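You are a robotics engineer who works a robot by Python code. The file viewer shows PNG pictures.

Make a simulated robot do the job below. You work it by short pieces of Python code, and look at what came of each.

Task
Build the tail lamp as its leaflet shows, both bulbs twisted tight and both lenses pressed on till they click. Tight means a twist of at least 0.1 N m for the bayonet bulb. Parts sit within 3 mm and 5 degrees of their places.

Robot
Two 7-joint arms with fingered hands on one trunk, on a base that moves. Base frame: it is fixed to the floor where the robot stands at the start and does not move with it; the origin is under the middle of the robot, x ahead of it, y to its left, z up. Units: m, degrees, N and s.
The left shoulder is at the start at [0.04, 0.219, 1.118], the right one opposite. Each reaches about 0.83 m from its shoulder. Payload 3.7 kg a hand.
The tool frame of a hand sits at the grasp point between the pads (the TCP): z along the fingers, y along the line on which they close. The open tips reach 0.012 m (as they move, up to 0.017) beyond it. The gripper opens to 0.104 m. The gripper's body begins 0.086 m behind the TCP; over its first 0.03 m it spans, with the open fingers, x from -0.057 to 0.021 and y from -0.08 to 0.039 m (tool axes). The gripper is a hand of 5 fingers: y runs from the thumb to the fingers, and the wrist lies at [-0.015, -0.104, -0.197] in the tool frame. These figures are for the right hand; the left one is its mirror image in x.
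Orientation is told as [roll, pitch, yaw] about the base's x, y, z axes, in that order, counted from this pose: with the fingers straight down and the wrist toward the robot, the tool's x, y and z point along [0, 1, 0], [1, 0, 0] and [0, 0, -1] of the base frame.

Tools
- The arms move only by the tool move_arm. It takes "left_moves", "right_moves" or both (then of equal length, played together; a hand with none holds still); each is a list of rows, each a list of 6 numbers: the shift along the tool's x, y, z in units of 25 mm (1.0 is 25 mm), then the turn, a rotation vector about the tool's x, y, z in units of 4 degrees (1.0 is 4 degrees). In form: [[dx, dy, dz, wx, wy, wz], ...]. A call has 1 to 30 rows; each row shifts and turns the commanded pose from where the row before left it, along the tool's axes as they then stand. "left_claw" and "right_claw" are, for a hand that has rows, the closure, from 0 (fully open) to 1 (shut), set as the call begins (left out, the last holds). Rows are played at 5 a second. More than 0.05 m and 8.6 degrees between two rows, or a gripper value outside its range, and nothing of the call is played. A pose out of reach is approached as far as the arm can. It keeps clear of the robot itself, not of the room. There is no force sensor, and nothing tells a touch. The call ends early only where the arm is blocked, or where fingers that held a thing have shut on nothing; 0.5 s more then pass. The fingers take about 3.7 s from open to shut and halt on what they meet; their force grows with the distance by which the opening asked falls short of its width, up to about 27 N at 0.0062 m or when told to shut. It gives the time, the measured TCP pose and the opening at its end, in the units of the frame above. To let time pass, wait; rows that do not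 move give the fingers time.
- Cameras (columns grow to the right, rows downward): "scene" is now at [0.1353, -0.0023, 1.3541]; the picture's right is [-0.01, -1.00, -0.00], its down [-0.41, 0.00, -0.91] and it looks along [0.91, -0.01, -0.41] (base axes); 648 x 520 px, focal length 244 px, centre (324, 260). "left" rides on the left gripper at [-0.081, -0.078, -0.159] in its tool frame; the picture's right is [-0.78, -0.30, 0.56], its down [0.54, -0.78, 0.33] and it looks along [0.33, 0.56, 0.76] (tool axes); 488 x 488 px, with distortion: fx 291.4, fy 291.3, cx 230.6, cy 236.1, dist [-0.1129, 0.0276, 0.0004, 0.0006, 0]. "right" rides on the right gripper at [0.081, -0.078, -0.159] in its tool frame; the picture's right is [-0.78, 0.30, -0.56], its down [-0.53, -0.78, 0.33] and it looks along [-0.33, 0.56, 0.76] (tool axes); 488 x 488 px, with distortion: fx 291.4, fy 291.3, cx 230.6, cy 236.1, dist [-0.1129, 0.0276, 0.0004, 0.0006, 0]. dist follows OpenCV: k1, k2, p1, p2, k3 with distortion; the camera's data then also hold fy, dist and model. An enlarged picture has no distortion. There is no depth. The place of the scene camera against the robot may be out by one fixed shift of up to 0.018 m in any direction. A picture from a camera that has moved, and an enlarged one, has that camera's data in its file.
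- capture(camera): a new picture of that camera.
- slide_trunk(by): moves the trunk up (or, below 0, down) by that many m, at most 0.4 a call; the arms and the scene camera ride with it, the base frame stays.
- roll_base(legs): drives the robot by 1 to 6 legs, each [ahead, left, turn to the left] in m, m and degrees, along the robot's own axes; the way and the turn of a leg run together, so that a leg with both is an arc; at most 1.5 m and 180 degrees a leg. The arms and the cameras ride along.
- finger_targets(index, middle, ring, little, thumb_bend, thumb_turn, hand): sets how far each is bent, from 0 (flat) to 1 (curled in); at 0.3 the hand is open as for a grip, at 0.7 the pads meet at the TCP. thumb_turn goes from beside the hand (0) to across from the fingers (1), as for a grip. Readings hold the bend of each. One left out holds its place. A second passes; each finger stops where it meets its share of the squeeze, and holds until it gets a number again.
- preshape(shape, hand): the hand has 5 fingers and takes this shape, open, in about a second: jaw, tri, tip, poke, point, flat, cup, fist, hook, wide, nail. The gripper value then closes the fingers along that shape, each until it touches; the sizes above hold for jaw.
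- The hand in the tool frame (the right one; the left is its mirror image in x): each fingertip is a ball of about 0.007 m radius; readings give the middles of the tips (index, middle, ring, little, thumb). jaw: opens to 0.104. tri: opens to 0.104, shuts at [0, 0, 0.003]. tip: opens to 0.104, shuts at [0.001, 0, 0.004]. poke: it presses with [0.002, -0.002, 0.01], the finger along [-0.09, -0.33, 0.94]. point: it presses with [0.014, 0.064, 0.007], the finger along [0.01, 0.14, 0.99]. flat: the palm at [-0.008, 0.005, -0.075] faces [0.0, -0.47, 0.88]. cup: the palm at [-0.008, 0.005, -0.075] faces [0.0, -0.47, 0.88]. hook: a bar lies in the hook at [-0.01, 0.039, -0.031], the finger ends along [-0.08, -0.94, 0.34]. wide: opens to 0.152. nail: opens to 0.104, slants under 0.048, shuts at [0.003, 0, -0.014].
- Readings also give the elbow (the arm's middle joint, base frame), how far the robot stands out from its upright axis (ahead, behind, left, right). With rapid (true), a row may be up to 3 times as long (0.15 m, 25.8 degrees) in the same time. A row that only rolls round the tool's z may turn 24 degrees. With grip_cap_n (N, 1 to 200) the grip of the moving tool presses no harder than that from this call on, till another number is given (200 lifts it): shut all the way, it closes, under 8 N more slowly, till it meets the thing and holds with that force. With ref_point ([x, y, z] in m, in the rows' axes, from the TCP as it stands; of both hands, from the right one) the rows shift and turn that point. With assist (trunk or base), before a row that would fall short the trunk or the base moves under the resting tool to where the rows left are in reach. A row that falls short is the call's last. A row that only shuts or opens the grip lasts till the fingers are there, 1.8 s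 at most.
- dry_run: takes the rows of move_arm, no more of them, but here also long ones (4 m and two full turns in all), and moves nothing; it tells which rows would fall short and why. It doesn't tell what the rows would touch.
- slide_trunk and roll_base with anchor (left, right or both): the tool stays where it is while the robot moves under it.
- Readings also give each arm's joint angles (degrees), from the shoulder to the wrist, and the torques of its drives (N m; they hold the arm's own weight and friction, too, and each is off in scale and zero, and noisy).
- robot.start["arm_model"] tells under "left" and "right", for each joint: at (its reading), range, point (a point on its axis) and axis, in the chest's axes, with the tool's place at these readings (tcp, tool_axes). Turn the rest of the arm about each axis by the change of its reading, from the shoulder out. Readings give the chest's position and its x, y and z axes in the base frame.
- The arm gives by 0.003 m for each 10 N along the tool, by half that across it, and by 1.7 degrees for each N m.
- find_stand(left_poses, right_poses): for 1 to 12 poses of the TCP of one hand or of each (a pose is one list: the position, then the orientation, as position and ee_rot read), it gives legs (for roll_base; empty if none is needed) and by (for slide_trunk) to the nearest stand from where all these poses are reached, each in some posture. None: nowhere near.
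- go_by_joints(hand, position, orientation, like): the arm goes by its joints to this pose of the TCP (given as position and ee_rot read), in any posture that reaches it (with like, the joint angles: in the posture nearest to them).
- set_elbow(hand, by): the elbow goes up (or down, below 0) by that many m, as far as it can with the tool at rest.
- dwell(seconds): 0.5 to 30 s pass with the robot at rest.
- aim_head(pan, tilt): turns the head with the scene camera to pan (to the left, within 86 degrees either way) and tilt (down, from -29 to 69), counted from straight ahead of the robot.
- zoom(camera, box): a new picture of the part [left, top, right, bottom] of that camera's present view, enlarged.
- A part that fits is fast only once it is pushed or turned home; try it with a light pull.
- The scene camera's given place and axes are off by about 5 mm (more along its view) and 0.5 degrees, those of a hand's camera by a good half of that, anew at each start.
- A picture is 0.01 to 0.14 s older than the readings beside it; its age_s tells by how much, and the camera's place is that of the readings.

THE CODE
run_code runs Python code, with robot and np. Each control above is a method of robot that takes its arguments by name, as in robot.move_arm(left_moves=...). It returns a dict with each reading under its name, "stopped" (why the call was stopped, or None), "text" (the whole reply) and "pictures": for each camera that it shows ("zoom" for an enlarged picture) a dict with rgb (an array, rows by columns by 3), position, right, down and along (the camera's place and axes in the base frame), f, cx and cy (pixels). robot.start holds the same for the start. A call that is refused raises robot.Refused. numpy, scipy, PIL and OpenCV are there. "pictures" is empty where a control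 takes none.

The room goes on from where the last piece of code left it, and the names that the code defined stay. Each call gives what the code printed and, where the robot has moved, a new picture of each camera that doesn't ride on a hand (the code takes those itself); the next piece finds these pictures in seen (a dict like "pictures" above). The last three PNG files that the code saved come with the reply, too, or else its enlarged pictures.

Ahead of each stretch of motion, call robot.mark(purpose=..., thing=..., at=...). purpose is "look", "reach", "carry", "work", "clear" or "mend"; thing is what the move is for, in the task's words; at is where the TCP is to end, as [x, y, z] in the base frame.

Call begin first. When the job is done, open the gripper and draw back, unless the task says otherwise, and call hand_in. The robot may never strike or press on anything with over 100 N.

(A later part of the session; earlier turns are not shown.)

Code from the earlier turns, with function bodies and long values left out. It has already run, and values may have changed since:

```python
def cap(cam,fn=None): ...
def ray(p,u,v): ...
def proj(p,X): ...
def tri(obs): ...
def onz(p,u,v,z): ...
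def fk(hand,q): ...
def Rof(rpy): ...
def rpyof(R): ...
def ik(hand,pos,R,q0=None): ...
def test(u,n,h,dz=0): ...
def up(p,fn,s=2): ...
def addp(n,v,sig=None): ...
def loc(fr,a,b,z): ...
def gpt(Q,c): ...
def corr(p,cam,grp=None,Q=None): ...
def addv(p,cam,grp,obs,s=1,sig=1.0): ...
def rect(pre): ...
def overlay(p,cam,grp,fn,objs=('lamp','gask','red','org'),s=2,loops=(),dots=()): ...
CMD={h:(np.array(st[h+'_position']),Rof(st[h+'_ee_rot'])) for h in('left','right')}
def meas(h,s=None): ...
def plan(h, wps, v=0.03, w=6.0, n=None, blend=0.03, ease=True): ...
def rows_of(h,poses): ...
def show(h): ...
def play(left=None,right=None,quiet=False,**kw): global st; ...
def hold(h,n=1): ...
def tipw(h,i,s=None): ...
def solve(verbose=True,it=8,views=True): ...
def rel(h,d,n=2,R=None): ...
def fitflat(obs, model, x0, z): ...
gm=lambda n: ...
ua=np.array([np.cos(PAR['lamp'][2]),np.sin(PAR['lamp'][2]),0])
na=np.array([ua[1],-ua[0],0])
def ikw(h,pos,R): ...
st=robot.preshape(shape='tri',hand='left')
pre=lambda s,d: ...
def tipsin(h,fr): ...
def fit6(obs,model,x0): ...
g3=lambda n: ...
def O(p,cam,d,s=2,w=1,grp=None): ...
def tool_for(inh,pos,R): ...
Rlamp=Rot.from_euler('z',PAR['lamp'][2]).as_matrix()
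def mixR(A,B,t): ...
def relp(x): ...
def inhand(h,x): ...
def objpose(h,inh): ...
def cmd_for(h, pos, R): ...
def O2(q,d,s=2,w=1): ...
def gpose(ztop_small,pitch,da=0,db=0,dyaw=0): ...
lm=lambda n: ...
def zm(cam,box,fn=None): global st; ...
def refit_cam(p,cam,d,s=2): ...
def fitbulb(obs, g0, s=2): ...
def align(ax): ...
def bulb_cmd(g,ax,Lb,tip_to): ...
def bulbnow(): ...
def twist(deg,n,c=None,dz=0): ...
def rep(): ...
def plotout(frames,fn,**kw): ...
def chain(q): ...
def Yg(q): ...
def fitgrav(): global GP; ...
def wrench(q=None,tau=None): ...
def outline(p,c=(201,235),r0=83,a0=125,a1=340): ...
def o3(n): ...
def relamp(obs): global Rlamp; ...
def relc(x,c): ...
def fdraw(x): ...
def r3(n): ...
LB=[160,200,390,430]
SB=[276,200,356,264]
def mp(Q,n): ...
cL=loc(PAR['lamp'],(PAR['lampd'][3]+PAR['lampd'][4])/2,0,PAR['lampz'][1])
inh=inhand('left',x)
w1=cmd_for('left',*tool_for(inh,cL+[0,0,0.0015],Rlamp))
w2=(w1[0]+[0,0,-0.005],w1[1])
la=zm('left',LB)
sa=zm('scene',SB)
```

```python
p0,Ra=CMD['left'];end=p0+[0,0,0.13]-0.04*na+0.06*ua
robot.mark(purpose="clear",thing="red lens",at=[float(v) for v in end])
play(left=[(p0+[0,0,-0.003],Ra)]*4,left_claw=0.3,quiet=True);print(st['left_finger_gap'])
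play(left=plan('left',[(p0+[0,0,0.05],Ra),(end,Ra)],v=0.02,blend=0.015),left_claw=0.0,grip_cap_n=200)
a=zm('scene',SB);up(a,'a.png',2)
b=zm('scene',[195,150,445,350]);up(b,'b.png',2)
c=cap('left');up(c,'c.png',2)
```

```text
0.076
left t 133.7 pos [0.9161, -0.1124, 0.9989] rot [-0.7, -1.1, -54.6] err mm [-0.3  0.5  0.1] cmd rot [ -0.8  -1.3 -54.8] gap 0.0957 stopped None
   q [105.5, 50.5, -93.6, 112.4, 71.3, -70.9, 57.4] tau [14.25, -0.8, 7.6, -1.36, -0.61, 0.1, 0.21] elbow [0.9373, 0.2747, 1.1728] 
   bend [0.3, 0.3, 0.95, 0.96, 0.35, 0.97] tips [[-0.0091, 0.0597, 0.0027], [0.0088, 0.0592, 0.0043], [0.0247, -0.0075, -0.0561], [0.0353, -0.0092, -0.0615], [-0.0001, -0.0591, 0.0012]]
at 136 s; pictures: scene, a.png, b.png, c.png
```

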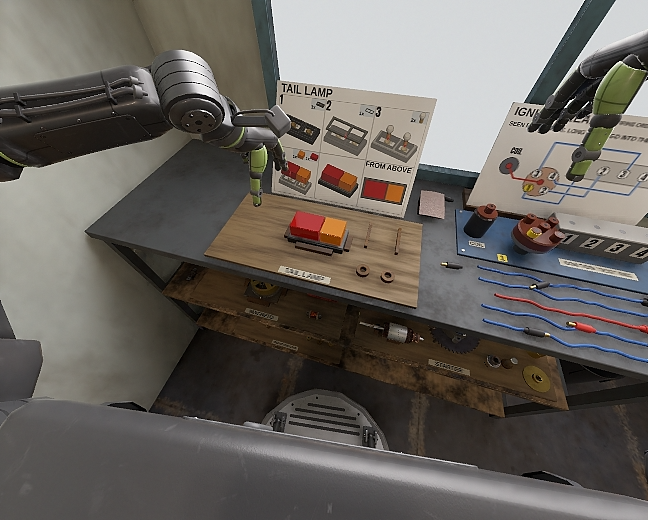

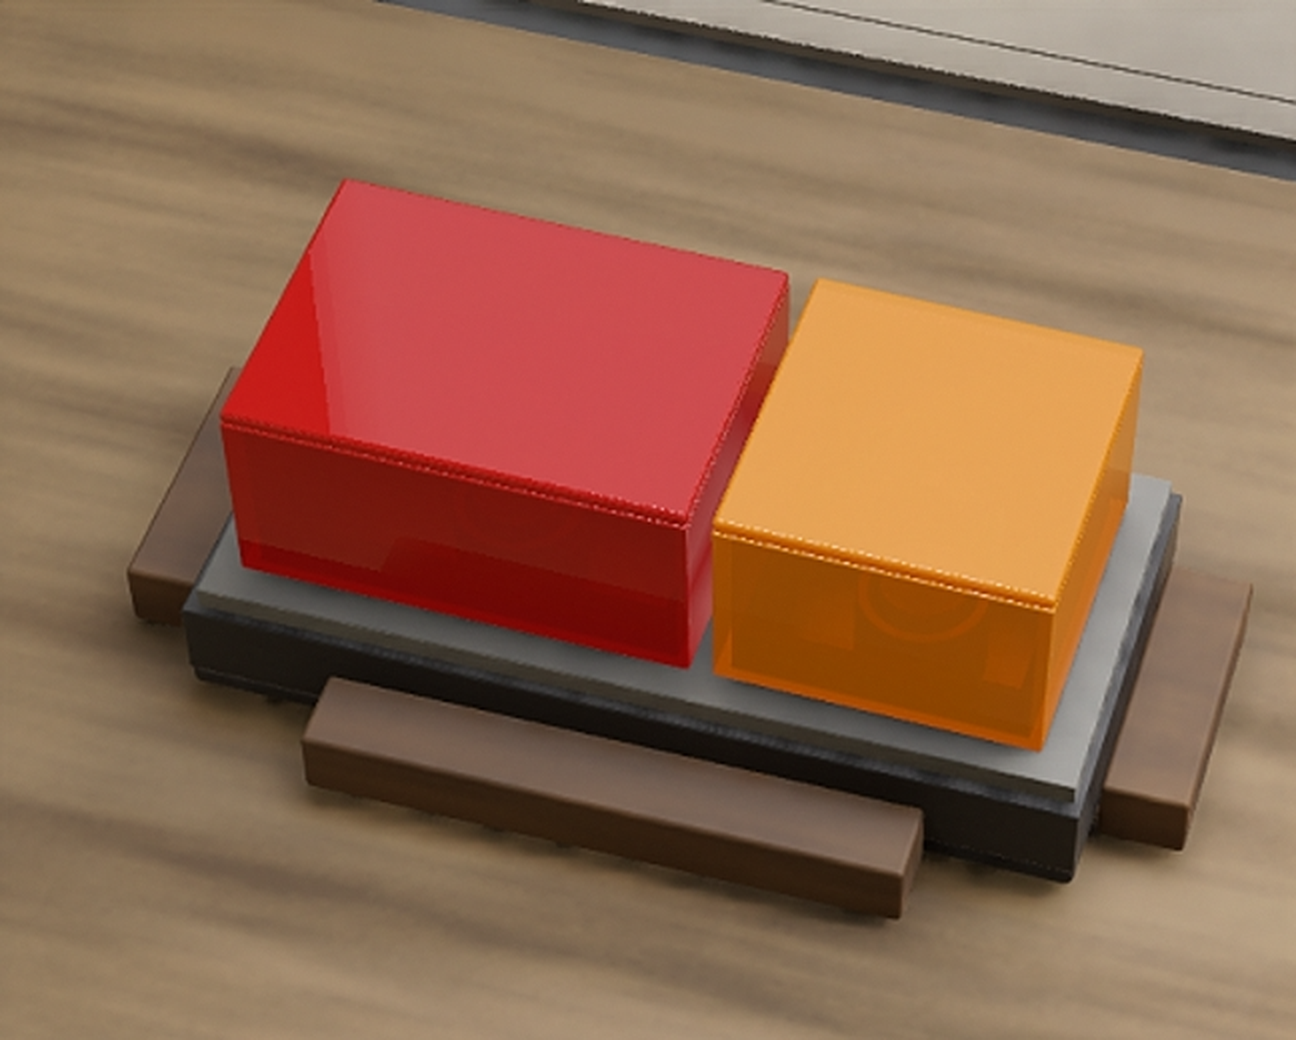

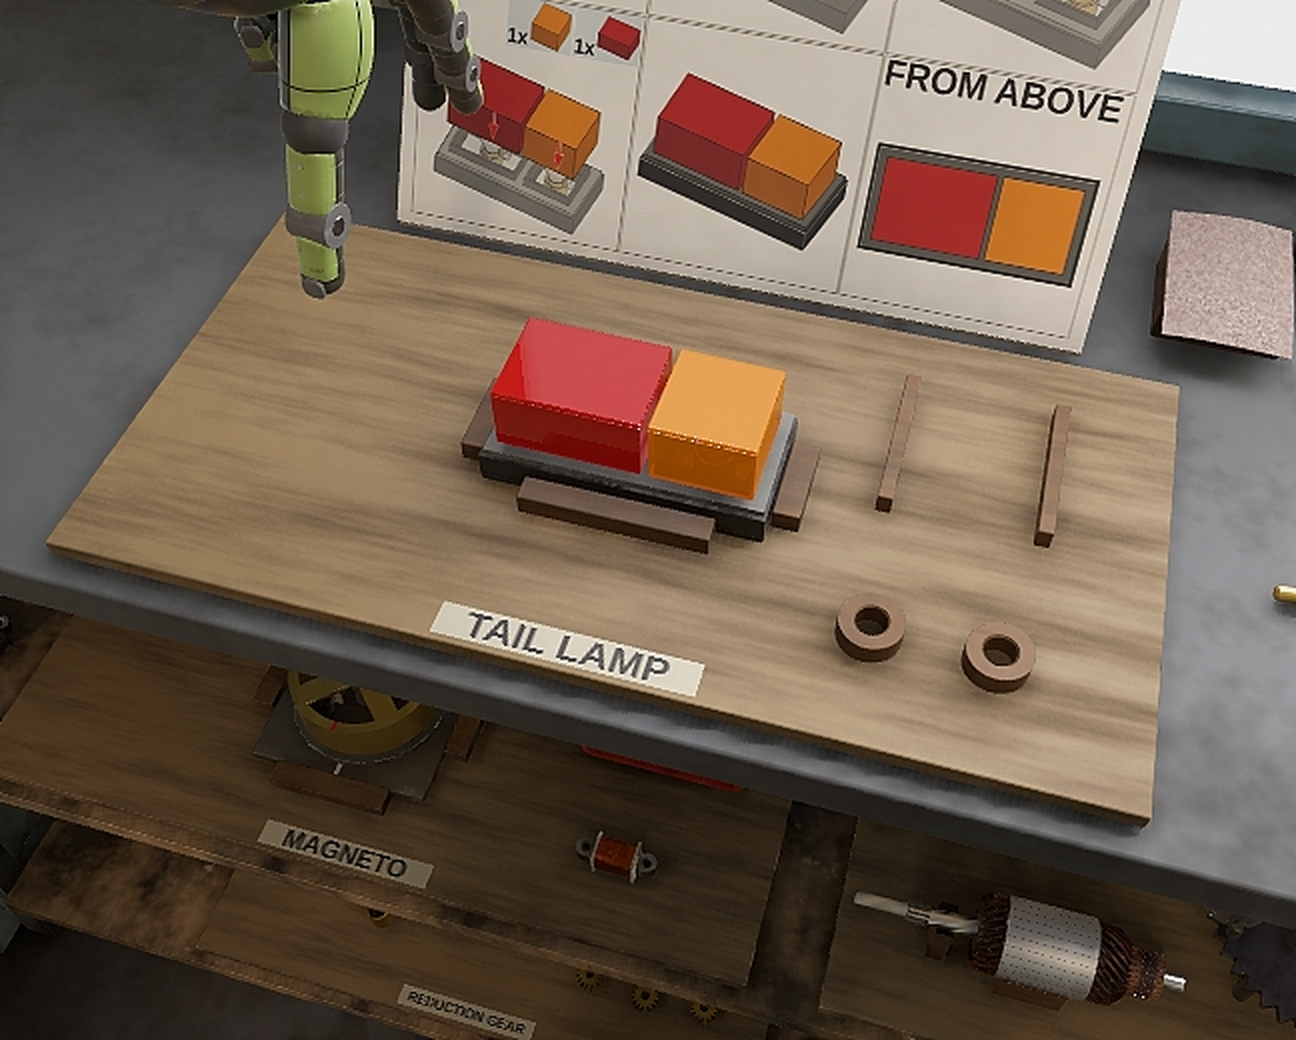

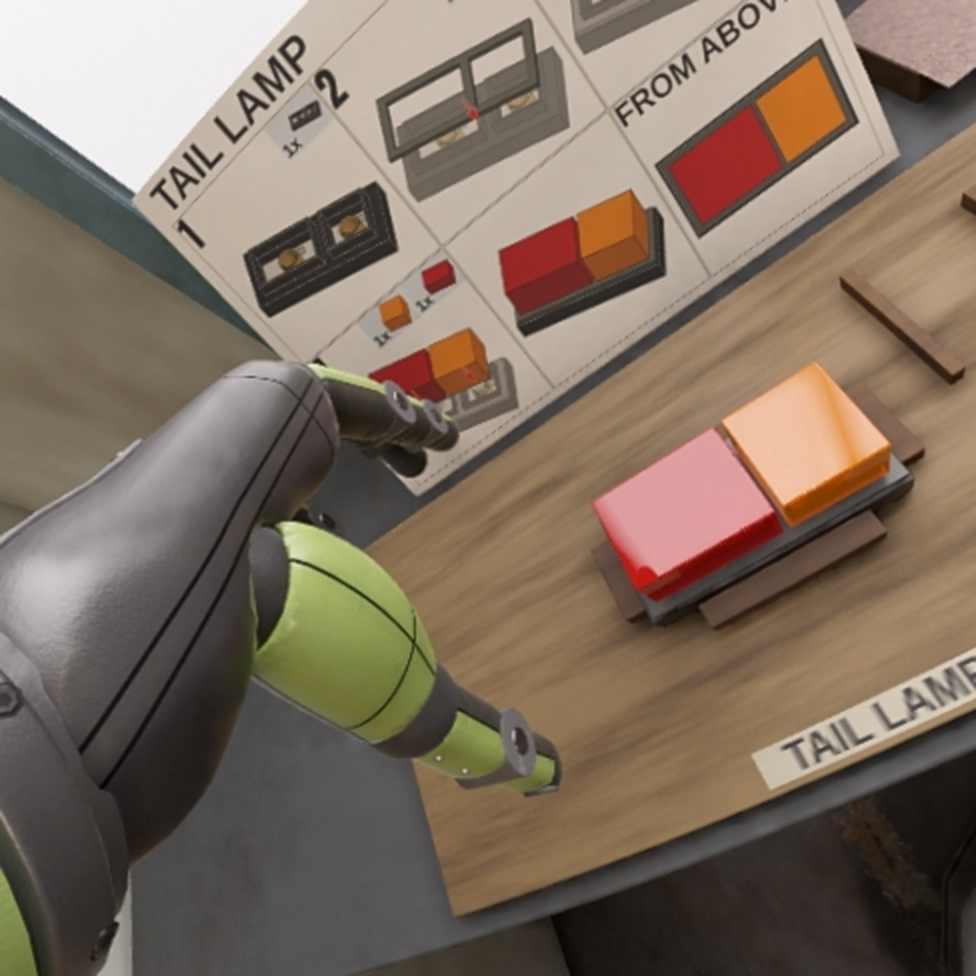

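Request:
hand_in()

```text
Handed in.
```

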